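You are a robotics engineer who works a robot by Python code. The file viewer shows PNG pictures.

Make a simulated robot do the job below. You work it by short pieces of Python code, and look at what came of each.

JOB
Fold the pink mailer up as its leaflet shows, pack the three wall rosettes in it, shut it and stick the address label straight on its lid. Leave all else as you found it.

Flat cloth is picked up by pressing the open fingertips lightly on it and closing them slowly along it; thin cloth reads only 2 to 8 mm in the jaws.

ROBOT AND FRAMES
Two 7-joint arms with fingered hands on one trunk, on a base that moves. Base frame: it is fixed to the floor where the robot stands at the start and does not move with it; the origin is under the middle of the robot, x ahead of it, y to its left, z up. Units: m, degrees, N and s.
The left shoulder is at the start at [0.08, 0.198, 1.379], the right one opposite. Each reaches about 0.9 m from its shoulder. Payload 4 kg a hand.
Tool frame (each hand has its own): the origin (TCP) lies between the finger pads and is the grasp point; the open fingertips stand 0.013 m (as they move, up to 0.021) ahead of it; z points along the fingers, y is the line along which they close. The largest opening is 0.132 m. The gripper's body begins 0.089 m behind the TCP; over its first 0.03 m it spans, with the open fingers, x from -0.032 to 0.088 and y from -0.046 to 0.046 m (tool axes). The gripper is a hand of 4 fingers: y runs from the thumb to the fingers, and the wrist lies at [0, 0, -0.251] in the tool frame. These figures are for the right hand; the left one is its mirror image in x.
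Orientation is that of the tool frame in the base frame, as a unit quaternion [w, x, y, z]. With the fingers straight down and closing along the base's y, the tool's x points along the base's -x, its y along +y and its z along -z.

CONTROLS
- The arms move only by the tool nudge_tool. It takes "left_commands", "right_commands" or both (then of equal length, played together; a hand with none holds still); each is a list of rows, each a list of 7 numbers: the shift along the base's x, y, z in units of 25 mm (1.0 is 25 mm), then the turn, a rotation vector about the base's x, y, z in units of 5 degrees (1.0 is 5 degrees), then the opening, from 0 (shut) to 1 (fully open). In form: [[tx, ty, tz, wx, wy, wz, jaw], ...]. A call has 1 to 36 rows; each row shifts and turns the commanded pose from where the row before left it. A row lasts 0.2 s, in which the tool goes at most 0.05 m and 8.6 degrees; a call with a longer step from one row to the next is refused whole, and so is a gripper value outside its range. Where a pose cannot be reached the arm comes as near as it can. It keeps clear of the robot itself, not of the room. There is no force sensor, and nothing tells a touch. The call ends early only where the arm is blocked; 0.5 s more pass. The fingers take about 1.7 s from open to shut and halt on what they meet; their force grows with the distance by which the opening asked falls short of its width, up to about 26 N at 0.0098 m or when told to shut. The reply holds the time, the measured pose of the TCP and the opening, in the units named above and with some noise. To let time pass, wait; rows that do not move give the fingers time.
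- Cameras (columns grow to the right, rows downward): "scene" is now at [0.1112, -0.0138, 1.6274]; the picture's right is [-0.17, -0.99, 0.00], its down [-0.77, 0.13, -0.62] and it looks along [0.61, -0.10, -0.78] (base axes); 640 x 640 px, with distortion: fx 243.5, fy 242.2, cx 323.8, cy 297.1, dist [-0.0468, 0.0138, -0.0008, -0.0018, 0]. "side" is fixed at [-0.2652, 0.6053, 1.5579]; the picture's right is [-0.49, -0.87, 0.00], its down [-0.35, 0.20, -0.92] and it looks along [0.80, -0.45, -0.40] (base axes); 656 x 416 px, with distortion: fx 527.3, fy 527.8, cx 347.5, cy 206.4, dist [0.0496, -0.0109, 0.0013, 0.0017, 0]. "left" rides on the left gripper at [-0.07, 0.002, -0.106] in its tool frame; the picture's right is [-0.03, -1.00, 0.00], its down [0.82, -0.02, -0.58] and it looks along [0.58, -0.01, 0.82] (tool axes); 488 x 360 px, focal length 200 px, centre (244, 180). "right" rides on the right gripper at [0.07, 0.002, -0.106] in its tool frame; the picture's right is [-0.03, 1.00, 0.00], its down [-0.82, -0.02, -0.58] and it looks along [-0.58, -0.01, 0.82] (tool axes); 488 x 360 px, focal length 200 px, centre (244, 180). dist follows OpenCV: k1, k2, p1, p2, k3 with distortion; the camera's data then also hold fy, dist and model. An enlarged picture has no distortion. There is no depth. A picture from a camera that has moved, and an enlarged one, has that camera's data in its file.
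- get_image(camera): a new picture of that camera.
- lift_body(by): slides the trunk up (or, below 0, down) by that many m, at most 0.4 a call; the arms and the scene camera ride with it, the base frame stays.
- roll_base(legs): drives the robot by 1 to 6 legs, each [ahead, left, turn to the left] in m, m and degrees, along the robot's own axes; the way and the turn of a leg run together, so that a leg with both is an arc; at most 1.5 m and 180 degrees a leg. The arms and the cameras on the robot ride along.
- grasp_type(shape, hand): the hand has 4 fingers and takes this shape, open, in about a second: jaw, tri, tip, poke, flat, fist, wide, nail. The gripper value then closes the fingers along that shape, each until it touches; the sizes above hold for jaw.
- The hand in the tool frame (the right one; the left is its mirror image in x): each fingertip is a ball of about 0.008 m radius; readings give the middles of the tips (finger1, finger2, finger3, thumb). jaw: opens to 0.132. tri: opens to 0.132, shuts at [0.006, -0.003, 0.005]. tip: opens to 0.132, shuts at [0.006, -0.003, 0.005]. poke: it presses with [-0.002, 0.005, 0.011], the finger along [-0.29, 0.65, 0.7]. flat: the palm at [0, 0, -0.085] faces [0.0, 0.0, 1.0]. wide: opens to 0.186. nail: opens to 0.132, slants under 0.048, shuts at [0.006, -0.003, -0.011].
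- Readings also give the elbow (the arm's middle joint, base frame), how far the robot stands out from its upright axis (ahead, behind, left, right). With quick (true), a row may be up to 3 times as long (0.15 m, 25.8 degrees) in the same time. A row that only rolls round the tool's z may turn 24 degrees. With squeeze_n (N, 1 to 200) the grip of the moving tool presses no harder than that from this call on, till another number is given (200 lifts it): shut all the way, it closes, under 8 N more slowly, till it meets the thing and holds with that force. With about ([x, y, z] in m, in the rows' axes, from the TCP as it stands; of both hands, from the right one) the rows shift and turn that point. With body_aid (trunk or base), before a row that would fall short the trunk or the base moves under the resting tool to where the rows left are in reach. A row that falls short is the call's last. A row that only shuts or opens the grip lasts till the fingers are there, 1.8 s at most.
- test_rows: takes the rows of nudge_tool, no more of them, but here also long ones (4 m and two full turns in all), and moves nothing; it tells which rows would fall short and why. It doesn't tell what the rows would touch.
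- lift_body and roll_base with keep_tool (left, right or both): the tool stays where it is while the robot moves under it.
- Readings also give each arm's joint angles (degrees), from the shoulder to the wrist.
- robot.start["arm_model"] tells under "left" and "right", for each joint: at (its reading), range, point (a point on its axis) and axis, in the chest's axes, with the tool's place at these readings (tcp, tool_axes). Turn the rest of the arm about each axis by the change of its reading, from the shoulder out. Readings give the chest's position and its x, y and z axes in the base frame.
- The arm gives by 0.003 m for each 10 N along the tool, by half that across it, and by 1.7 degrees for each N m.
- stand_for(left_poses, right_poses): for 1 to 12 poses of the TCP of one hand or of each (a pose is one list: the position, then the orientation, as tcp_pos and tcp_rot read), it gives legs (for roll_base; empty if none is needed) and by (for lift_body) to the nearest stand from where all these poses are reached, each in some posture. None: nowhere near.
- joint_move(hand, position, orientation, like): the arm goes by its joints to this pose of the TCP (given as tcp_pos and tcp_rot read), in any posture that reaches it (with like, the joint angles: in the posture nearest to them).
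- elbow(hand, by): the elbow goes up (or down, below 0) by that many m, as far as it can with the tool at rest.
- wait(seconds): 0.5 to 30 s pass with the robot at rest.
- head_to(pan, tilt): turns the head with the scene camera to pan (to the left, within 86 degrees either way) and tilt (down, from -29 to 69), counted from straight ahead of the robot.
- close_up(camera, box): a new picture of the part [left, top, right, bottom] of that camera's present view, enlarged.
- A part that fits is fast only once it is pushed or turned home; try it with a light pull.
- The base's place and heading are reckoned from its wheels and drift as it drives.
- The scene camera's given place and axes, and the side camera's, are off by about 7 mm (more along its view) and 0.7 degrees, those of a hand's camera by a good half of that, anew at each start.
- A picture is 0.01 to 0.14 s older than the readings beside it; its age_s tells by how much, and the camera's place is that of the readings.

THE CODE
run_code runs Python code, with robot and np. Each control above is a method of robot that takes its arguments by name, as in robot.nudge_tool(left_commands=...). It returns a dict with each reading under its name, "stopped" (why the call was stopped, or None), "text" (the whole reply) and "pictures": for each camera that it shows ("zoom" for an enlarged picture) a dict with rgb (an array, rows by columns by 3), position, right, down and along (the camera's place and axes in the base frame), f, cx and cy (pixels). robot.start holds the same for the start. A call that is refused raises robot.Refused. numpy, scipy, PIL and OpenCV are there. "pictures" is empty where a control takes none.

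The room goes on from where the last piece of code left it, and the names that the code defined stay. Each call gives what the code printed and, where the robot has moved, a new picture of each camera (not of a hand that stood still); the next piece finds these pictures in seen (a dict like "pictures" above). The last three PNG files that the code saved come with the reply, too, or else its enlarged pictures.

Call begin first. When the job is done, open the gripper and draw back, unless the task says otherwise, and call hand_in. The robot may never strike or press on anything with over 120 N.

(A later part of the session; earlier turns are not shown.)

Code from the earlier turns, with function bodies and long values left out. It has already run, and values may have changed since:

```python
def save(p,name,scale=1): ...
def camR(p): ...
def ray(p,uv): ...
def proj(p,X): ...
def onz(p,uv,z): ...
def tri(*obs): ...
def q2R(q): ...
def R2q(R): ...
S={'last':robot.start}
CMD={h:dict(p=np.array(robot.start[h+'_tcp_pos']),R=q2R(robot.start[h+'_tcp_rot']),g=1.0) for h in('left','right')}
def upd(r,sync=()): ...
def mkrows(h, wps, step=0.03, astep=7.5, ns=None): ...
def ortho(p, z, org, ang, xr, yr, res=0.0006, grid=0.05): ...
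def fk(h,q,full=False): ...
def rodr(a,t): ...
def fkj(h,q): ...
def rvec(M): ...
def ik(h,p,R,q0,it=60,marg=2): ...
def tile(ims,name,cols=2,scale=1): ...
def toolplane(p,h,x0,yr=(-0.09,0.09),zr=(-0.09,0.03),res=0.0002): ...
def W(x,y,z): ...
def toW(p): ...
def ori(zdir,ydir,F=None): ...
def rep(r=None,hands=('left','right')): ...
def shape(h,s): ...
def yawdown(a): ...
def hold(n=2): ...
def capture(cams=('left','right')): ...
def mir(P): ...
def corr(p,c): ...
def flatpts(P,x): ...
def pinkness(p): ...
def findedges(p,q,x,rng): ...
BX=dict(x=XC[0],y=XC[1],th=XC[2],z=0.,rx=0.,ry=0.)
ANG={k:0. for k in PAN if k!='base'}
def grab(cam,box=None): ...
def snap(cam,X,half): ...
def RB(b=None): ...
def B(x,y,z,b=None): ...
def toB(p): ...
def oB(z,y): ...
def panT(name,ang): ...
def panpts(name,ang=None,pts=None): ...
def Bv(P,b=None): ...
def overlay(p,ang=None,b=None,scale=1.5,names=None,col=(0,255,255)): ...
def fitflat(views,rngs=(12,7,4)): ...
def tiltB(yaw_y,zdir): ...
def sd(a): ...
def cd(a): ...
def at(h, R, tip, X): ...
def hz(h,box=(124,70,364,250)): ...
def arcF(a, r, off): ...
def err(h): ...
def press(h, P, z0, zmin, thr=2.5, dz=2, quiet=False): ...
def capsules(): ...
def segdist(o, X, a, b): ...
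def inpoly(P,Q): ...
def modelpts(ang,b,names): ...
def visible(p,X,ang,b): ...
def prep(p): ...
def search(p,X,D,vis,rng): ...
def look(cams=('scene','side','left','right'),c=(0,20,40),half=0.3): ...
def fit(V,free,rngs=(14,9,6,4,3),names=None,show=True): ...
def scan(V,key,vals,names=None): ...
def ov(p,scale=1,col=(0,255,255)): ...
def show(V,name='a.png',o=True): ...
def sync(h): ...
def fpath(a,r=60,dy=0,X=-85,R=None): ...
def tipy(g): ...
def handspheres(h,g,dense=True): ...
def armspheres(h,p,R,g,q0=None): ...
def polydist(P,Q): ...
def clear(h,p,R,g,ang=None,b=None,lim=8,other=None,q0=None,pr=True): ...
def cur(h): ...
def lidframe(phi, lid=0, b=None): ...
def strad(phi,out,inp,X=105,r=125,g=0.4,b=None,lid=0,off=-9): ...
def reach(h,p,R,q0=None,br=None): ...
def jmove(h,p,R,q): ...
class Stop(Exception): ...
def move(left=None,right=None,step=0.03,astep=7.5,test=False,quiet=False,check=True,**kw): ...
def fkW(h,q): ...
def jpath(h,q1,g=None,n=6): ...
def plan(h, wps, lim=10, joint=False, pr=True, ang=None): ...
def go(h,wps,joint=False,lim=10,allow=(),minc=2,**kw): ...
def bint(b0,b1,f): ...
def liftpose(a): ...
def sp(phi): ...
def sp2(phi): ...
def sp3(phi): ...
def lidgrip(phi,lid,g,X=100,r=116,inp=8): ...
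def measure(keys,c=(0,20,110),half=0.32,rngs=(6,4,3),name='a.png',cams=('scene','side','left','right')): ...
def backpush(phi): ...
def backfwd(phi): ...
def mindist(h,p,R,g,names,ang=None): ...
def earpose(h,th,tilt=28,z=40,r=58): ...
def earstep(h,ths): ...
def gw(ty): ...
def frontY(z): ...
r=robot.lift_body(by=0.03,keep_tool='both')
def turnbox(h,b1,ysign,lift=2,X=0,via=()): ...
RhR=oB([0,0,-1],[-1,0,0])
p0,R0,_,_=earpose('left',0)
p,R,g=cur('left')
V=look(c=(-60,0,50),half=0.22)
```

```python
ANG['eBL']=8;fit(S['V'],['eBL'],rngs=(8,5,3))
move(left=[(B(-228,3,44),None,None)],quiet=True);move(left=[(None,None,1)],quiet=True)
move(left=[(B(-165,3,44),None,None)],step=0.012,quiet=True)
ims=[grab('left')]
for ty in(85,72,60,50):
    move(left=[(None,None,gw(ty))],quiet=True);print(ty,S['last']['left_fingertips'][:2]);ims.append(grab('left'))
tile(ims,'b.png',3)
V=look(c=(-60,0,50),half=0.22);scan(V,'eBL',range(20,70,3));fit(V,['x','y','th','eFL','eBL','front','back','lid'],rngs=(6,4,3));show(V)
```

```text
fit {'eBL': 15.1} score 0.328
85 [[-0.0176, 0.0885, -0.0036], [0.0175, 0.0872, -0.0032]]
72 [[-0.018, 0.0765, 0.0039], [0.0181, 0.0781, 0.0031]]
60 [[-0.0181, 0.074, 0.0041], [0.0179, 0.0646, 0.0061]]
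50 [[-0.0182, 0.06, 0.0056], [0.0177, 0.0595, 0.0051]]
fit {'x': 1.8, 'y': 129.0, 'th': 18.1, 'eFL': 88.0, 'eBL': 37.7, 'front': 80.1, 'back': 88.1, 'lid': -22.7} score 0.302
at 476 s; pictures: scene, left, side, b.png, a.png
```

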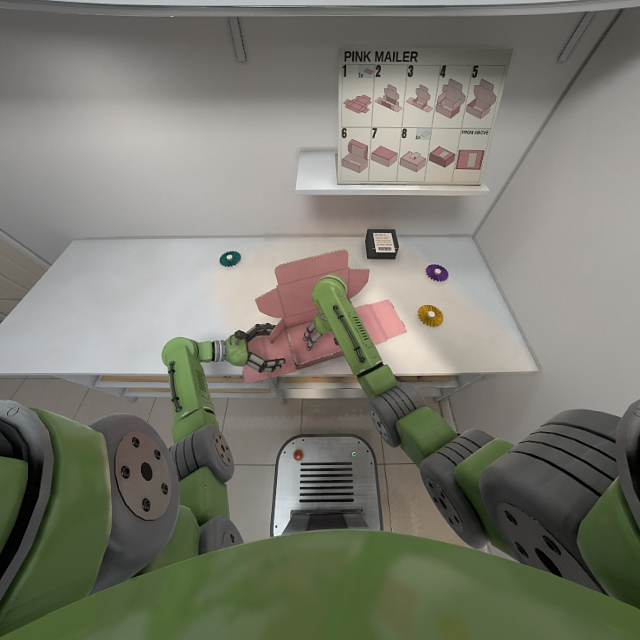

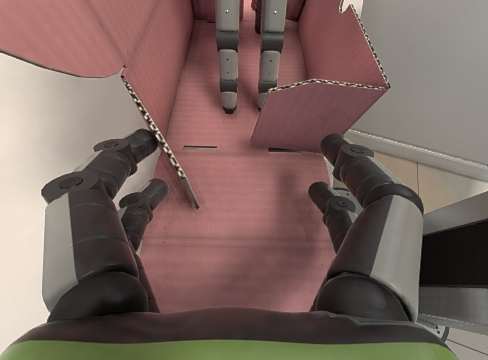

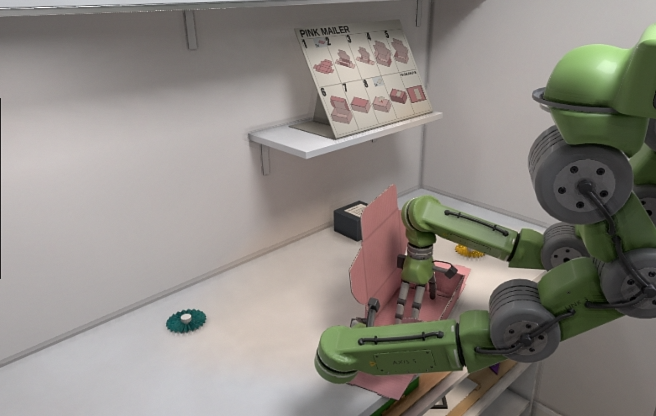

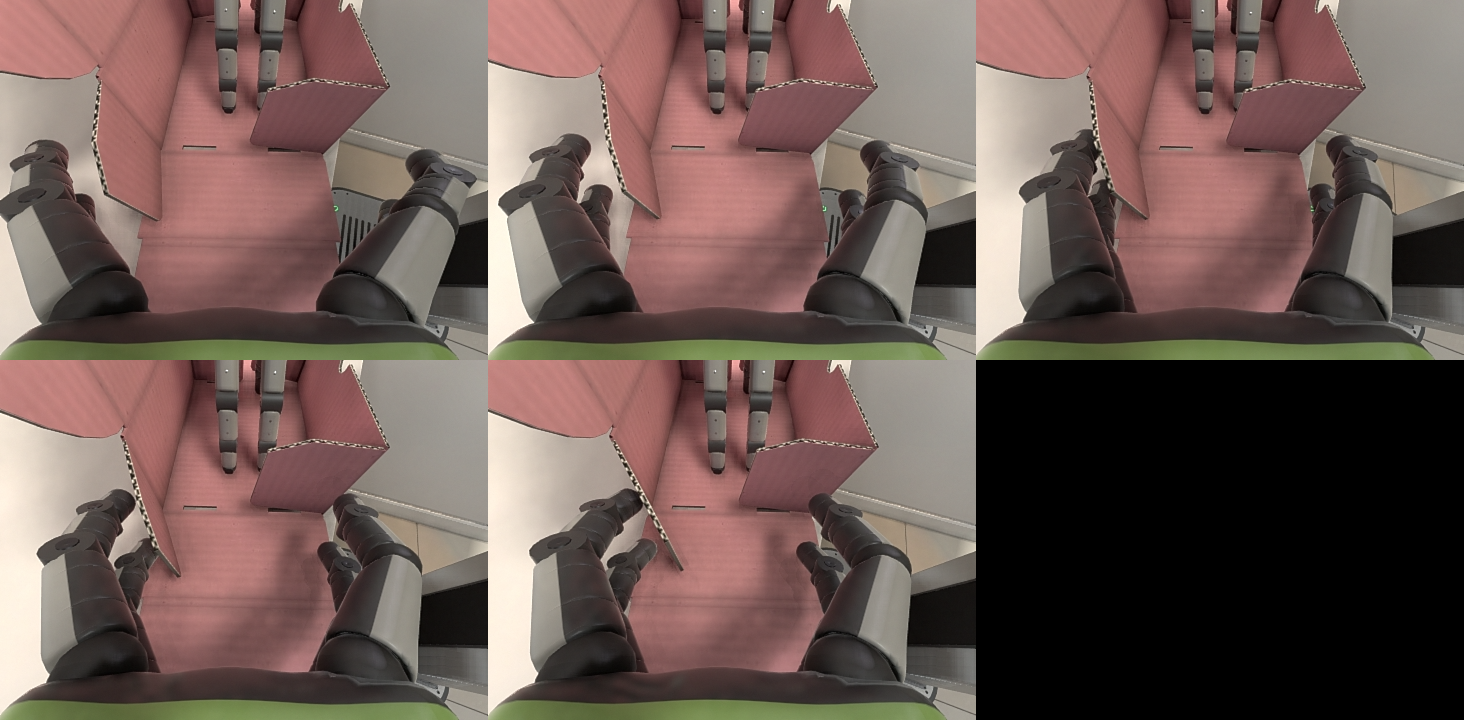

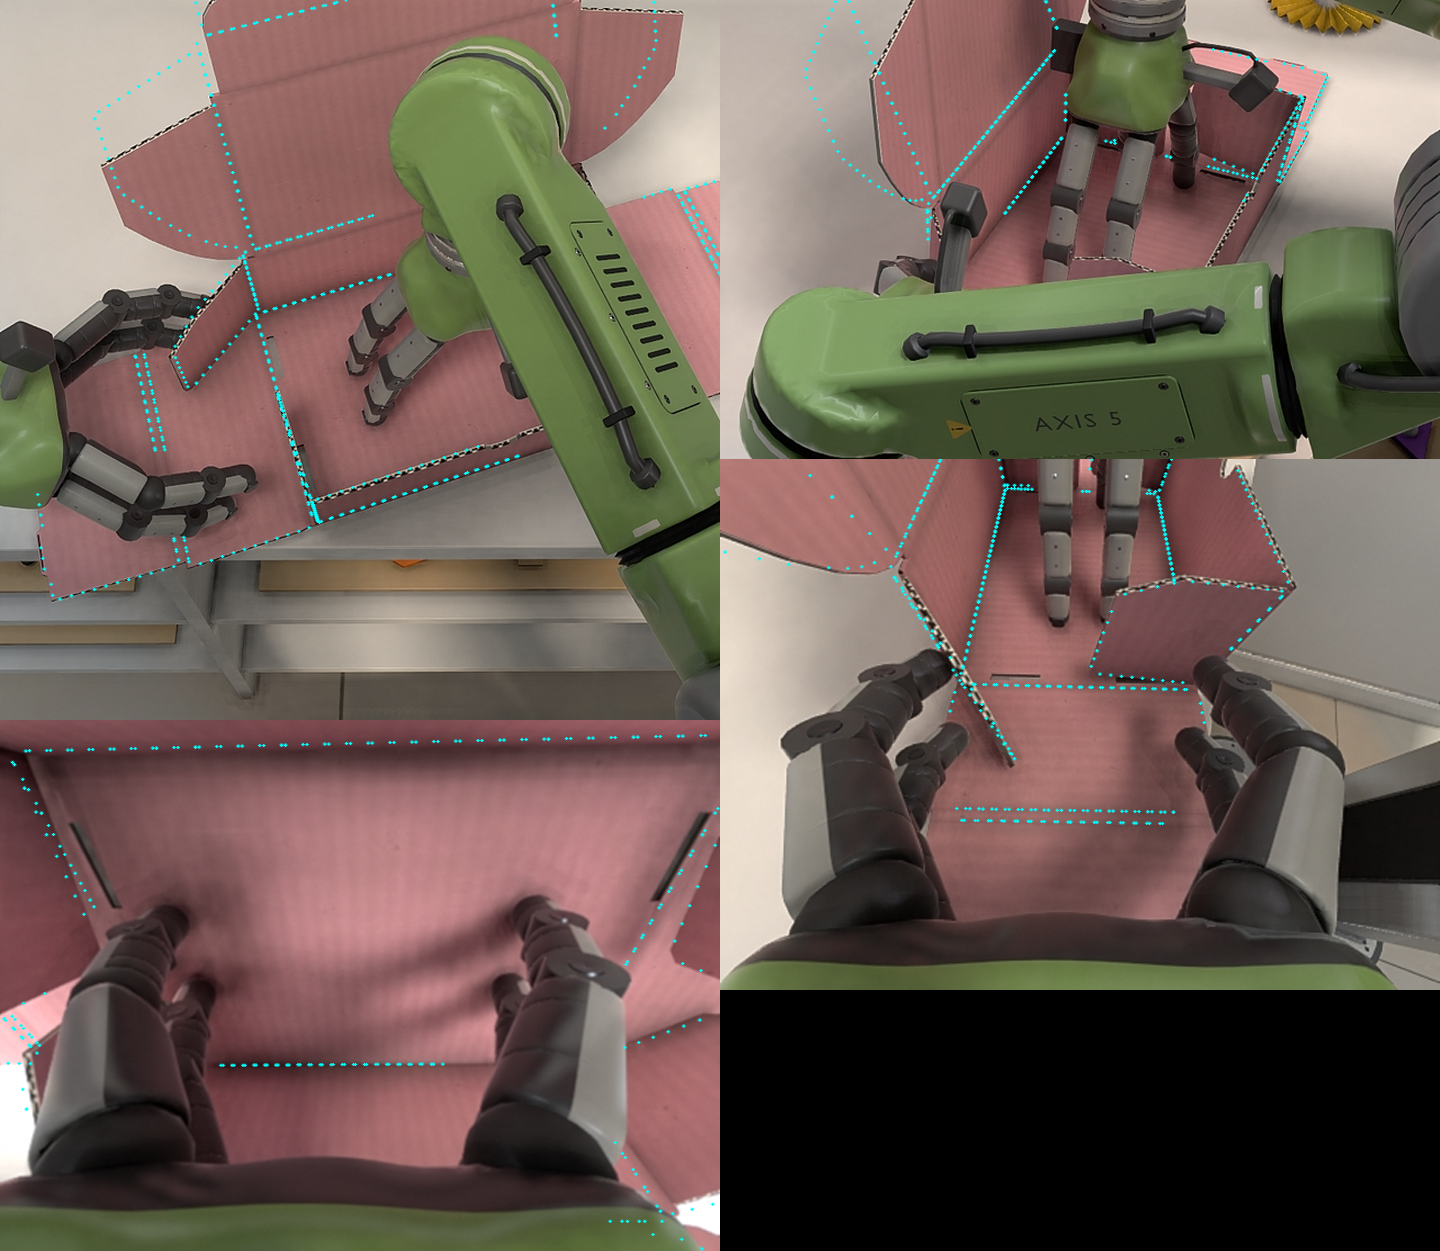

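```python
ANG.update(lid=-4,back=89,front=86)
def gw(ty): return float(np.clip((ty-8)/93,0,1))
def earstep(h,ths,r=54,dy=0):
    for th in ths:
        p,R,ty,l=earpose(h,th,r=r);p=p+RB().apply([0,dy/1000,0])
        if abs(gw(ty)-CMD[h]['g'])>0.02: move(**{h:[(None,None,gw(ty))]},quiet=True)
        move(**{h:[(p,R,None)]},quiet=True,step=0.006)
move(left=[(B(-166,2,43),None,None)],quiet=True)
earstep('left',[45,52,60,68,75,82,90],dy=3);print(S['last']['left_fingertips']);i1=grab('left')
ANG.update(back=85,front=82)
earstep('left',[98,105,112,118,121],dy=2)
ANG.update(eFL=121,eBL=121,lid=-7);V=measure(['eFL','eBL','front','back','lid'],c=(-60,0,50),half=0.22,rngs=(9,6,4,3),name=None);i2=grab('left')
p,R,g=cur('left');move(left=[(p+RB().apply([-0.075,0,0.003]),R,g)],step=0.008,quiet=True)
ANG.update(eFL=88,eBL=88);V=look(c=(-60,0,50),half=0.22);scan(V,'eFL',range(60,100,3));scan(V,'eBL',range(60,100,3));fit(V,['x','y','th','eFL','eBL','front','back','lid'],rngs=(6,4,3));show(V);tile([i1,i2],'b.png')
```

```text
[[-0.0182, 0.0243, 0.0045], [0.0183, 0.0245, 0.0038], [0.0175, -0.0236, 0.005], [-0.018, -0.0251, 0.0048]]
fit {'eFL': 121.5, 'eBL': 122.9, 'front': 80.2, 'back': 85.9, 'lid': -8.1} score 0.342
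fit {'x': 1.0, 'y': 128.8, 'th': 18.1, 'eFL': 91.4, 'eBL': 87.5, 'front': 79.4, 'back': 85.1, 'lid': -7.1} score 0.356
at 498 s; pictures: scene, left, side, a.png, b.png
```

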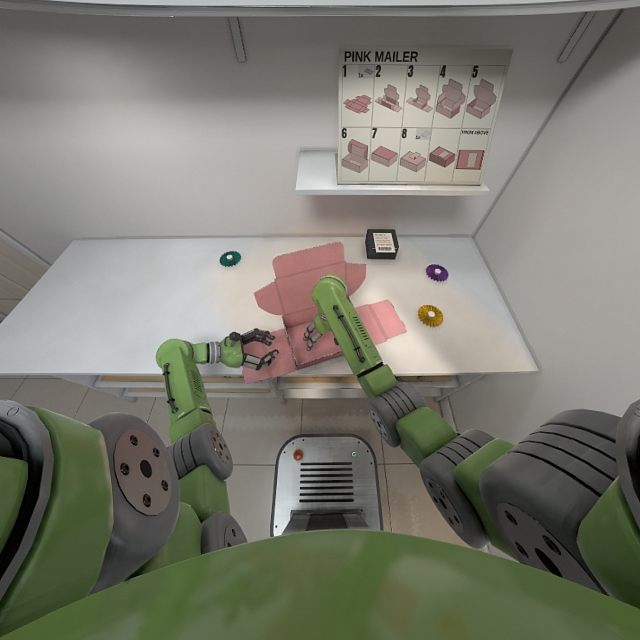

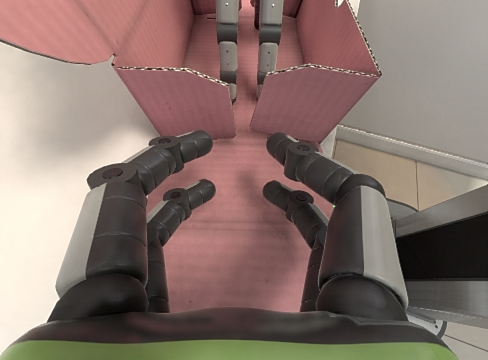

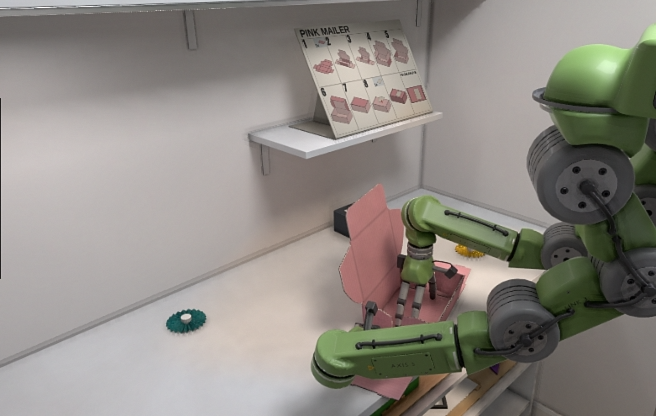

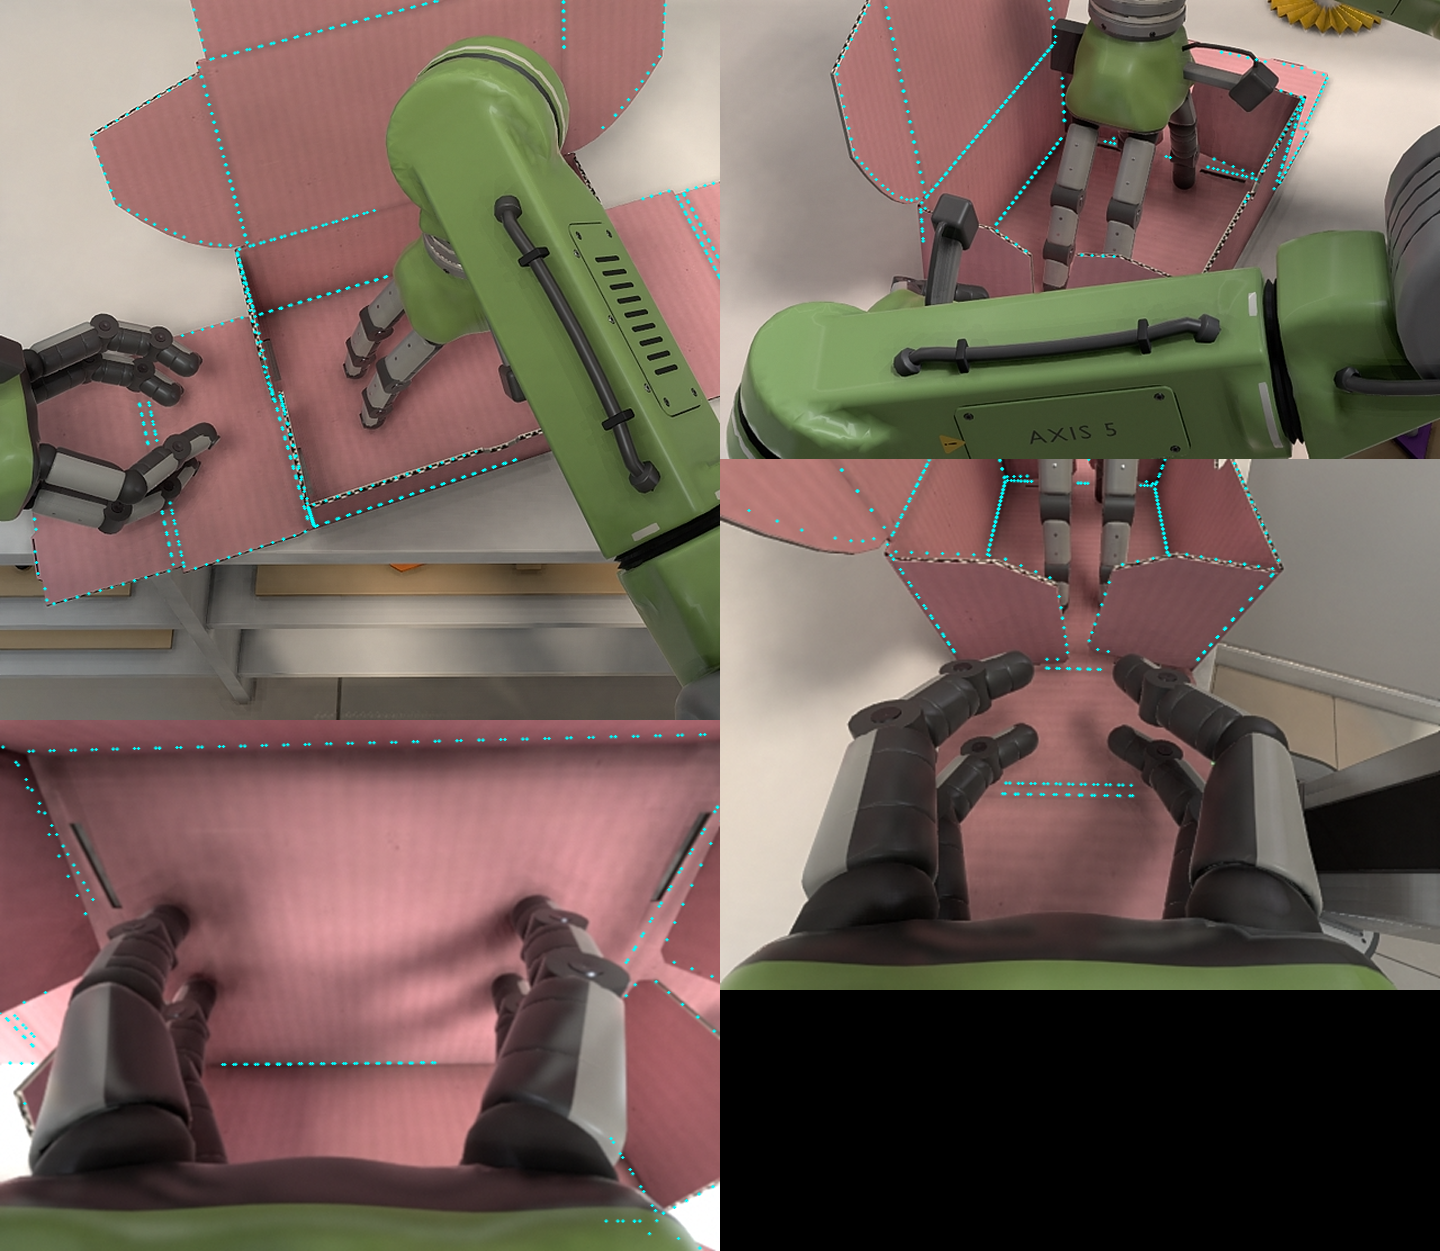

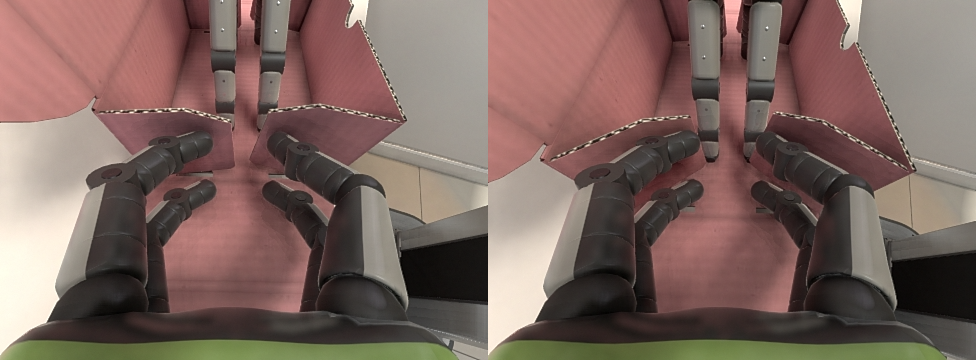

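```python
Rq=oB([cd(18),0,-sd(18)],[0,1,0])
move(left=[(B(-185,-2,56),Rq,None)],quiet=True);move(left=[(None,None,1)],quiet=True)
move(left=[(B(-130,-2,50),None,None)],step=0.012,quiet=True);ims=[grab('left')]
move(left=[(B(-104,-2,48),None,None)],step=0.006,quiet=True);ims.append(grab('left'))
for ty in(95,90,86):
    move(left=[(B(-107,0,48),None,None)],quiet=True);move(left=[(None,None,gw(ty))],quiet=True);print(ty,S['last']['left_fingertips']);ims.append(grab('left'))
    V=look(c=(-60,0,50),half=0.24);scan(V,'front',range(78,96,2));scan(V,'back',range(82,96,2));scan(V,'lid',range(-16,8,2));fit(V,['eFL','eBL','front','back','lid'],rngs=(4,3))
tile(ims,'b.png',3);show(V)
```

```text
95 [[-0.0178, 0.0845, -0.0021], [0.0185, 0.0842, -0.0012], [0.0174, -0.0848, -0.0024], [-0.0175, -0.0858, -0.0043]]
fit {'eFL': 91.6, 'eBL': 87.3, 'front': 91.9, 'back': 92.3, 'lid': -6.7} score 0.358
90 [[-0.0183, 0.0887, -0.0038], [0.0184, 0.0886, -0.0035], [0.0187, -0.088, -0.0042], [-0.0177, -0.0889, -0.0045]]
fit {'eFL': 91.8, 'eBL': 87.2, 'front': 89.7, 'back': 92.0, 'lid': -6.3} score 0.363
86 [[-0.0181, 0.0833, -0.0021], [0.0185, 0.0832, -0.0024], [0.0178, -0.083, -0.0007], [-0.0186, -0.0815, -0.0018]]
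fit {'eFL': 91.9, 'eBL': 86.9, 'front': 91.8, 'back': 92.2, 'lid': -6.6} score 0.364
at 509 s; pictures: scene, left, side, b.png, a.png
```

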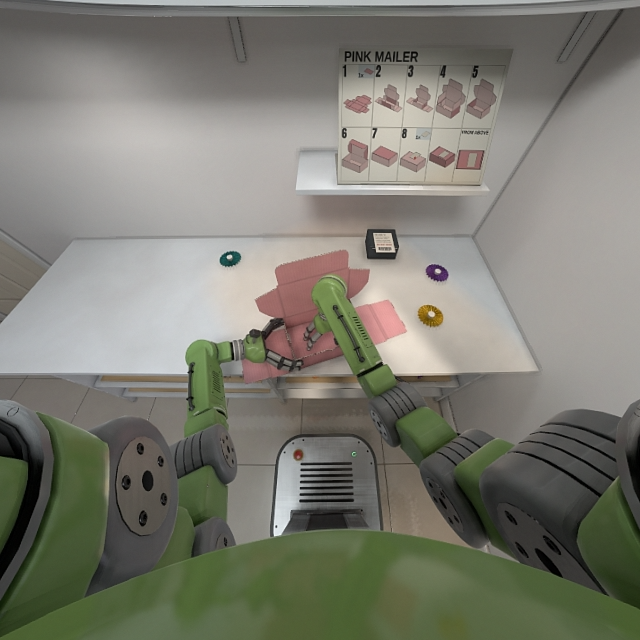

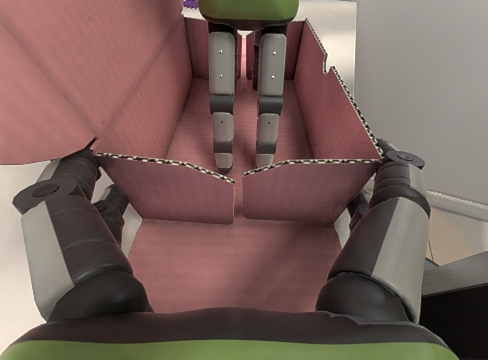

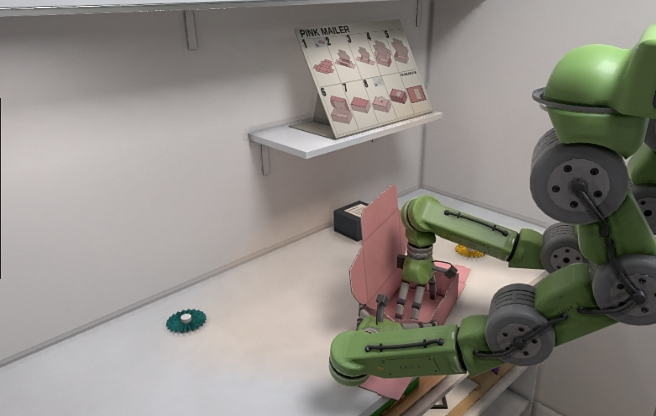

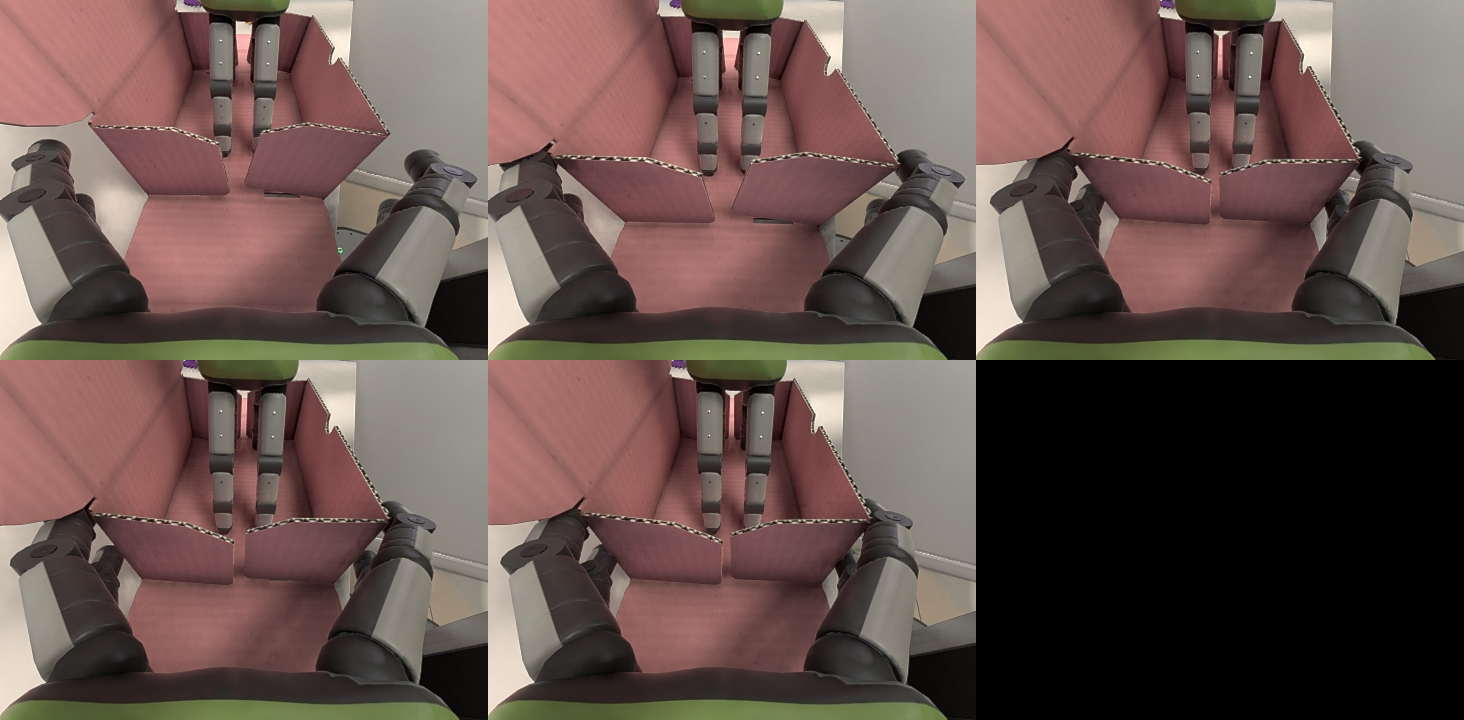

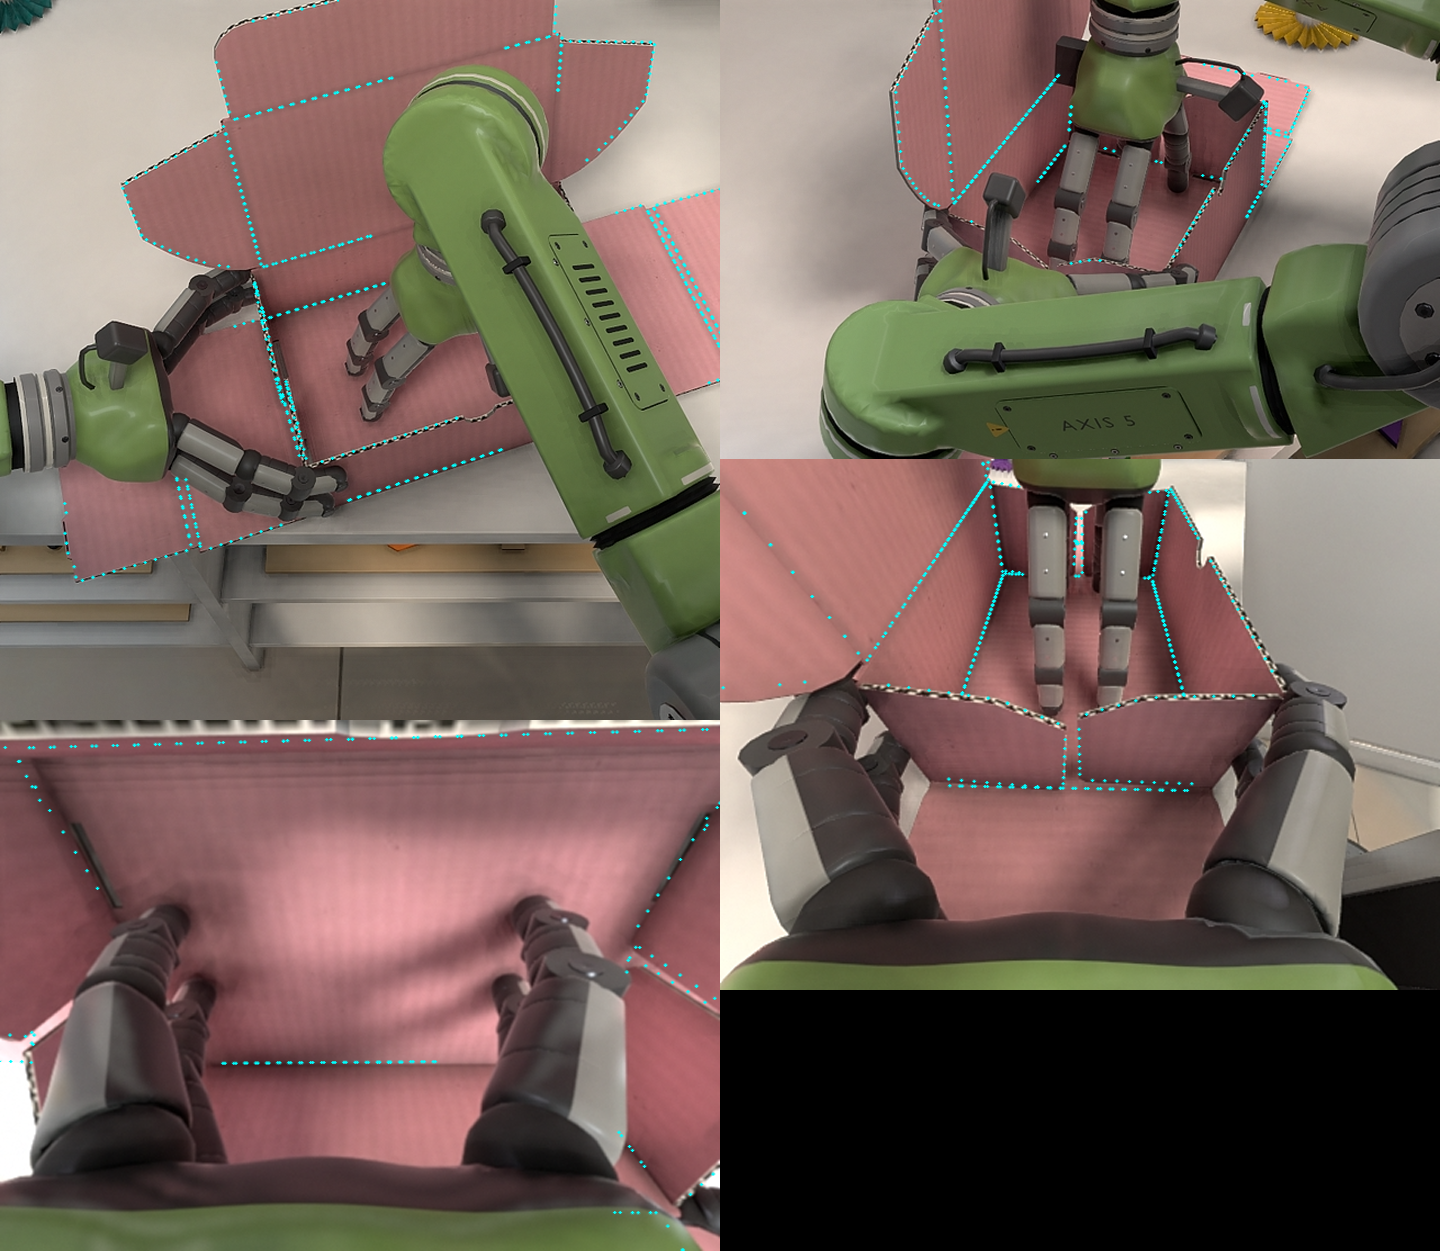

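```python
robot.wait(seconds=30)
move(left=[(None,None,1)],quiet=True);move(left=[(B(-170,0,56),None,None)],step=0.008,quiet=True)
def walls(name=None):
    V=look(c=(-40,0,50),half=0.26);scan(V,'front',range(78,96,2));scan(V,'back',range(82,96,2));scan(V,'lid',range(-16,8,2));fit(V,['x','y','th','eFL','eBL','eFR','eBR','front','back','lid'],rngs=(4,3))
    if name:show(V,name)
walls();robot.wait(seconds=30);robot.wait(seconds=30);walls('a.png')
```

```text
fit {'x': 1.0, 'y': 128.7, 'th': 18.1, 'eFL': 91.9, 'eBL': 87.0, 'eFR': 94.3, 'eBR': 93.1, 'front': 86.1, 'back': 92.0, 'lid': -6.3} score 0.345
fit {'x': 0.8, 'y': 128.6, 'th': 18.1, 'eFL': 91.9, 'eBL': 86.9, 'eFR': 96.1, 'eBR': 93.5, 'front': 86.1, 'back': 92.0, 'lid': -6.3} score 0.354
at 603 s; pictures: scene, left, side, a.png
```

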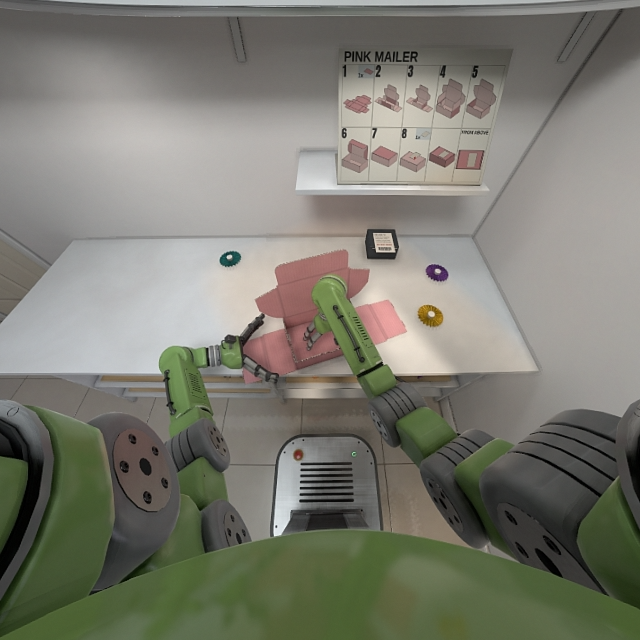

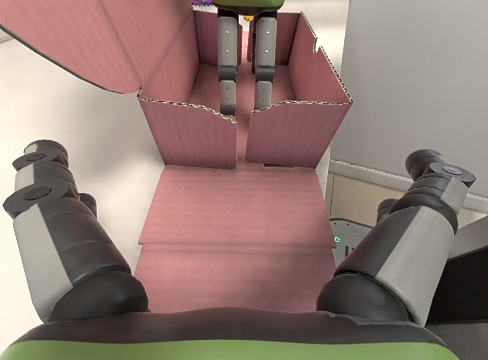

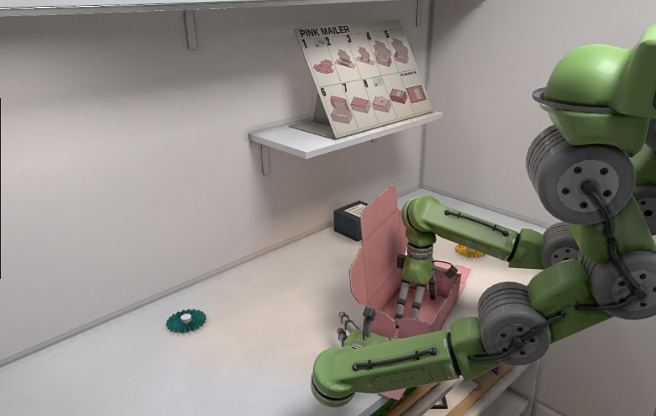

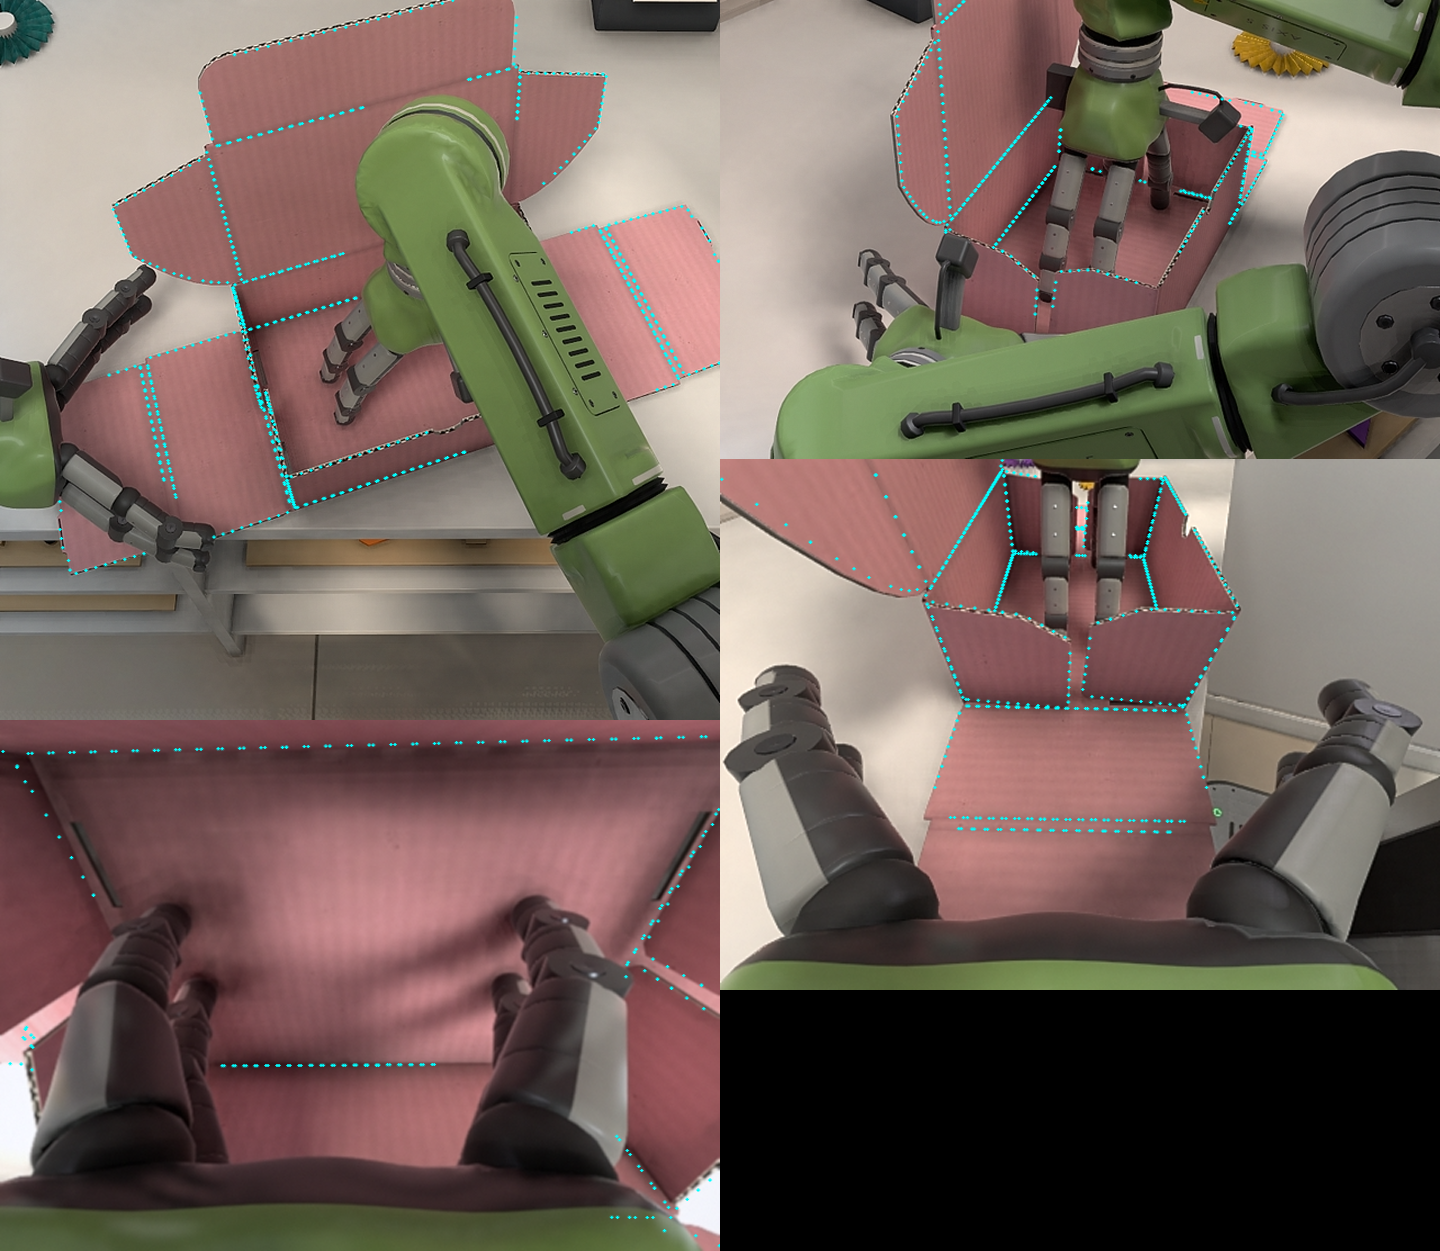

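```python
move(left=[(B(-230,-10,110),None,0.5)],quiet=True);shape('left','jaw')
HRr=oB([0,0,-1],[0,-1,0])
move(right=[(B(15,-5,100),None,None)],quiet=True);move(right=[(None,None,0.78)],quiet=True)
go('right',[(B(35,-25,112),oB([0,0,-1],[-1,-1,0]),0.5),(B(55,-8,108),HRr,0.5)],quiet=True)
move(right=[(None,None,0.78)],quiet=True)
go('right',[(B(55,-3,60),None,None),(B(55,-1,25),None,None)],quiet=True,step=0.015,minc=0)
press('right',lambda z:B(55,-1,z),16,0,thr=6)
def sidepose(h,al,rho=146,Y=0,tilt=30,g=0.5,off=-9):
    # outer pair under/behind the side flap turned by al
    sg=1 if h=='right' else -1
    R=oB([-sg*sd(tilt),0,-cd(tilt)],[-1 if sg>0 else 1,0,0])
    X=117.3+rho*cd(al)-off*sd(al);z=1+rho*sd(al)+off*cd(al)
    return at(h,R,(0,-(8+66*g),5),B(sg*X,Y,z)),R,g
for al,Y,rho in((-4,-84,150),(5,-84,148),(15,-60,146),(30,-30,144),(50,-5,142),(70,-5,142),(90,-5,142)):
    p,R,g=sidepose('left',al,rho,Y);print(al,toW(p),end=' ');clear('left',p,R,g,dict(sideL=max(al,0)),lim=5,other=cur('right'))
V=measure(['x','y','th','front','back','lid'],c=(-40,0,50),half=0.28)
```

```text
plan right [ -20    5   24   73   46 -128 -133] {'front:Ptip': 7, 'front:Pd': 8, 'back:Mtip': 8, 'back:Md': 8, 'back:Mm': 8, 'lid:Md': 9, 'lid:Mm': 9}
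press right z 8 err [-4.   1.   8.8]
-4 [-194.7  -23.8    6.4] left reach [  31  -39   38   97   74 -126  -54] {'inL:Md': -3, 'inL:Mm': -3}
5 [-194.   -23.6   29.8] left reach [  31  -41   41   99   78 -131  -48] {'inL:Mtip': 0, 'inL:Md': -8, 'inL:Mm': -1}
15 [-196.8    0.7   54.9] left reach [  28  -40   47   96   81 -135  -41] {'inL:Mtip': 0, 'inL:Md': -9, 'inL:Mm': -5}
30 [-192.7   33.7   90. ] left reach [  25  -38   55   91   85 -139  -32] {'inL:Mtip': 0, 'inL:Md': -6, 'inL:Mm': -5}
50 [-171.    67.1  128.8] left reach [  18  -37   65   84   86 -141  -24] {'inL:Mtip': 0, 'inL:Md': 0, 'inL:Mm': 2}
70 [-131.9   79.9  156.2] left reach [  11  -38   72   82   84 -138  -18] {'inL:Mtip': 0, 'inL:Md': 2}
90 [-86.3  94.8 167.8] left reach [   2  -37   75   78   78 -132  -15] {'inL:Mtip': 0, 'inL:Md': 4}
fit {'x': 1.0, 'y': 128.1, 'th': 18.1, 'front': 86.6, 'back': 89.8, 'lid': -7.3} score 0.327
at 616 s; pictures: scene, right, left, side, a.png
```

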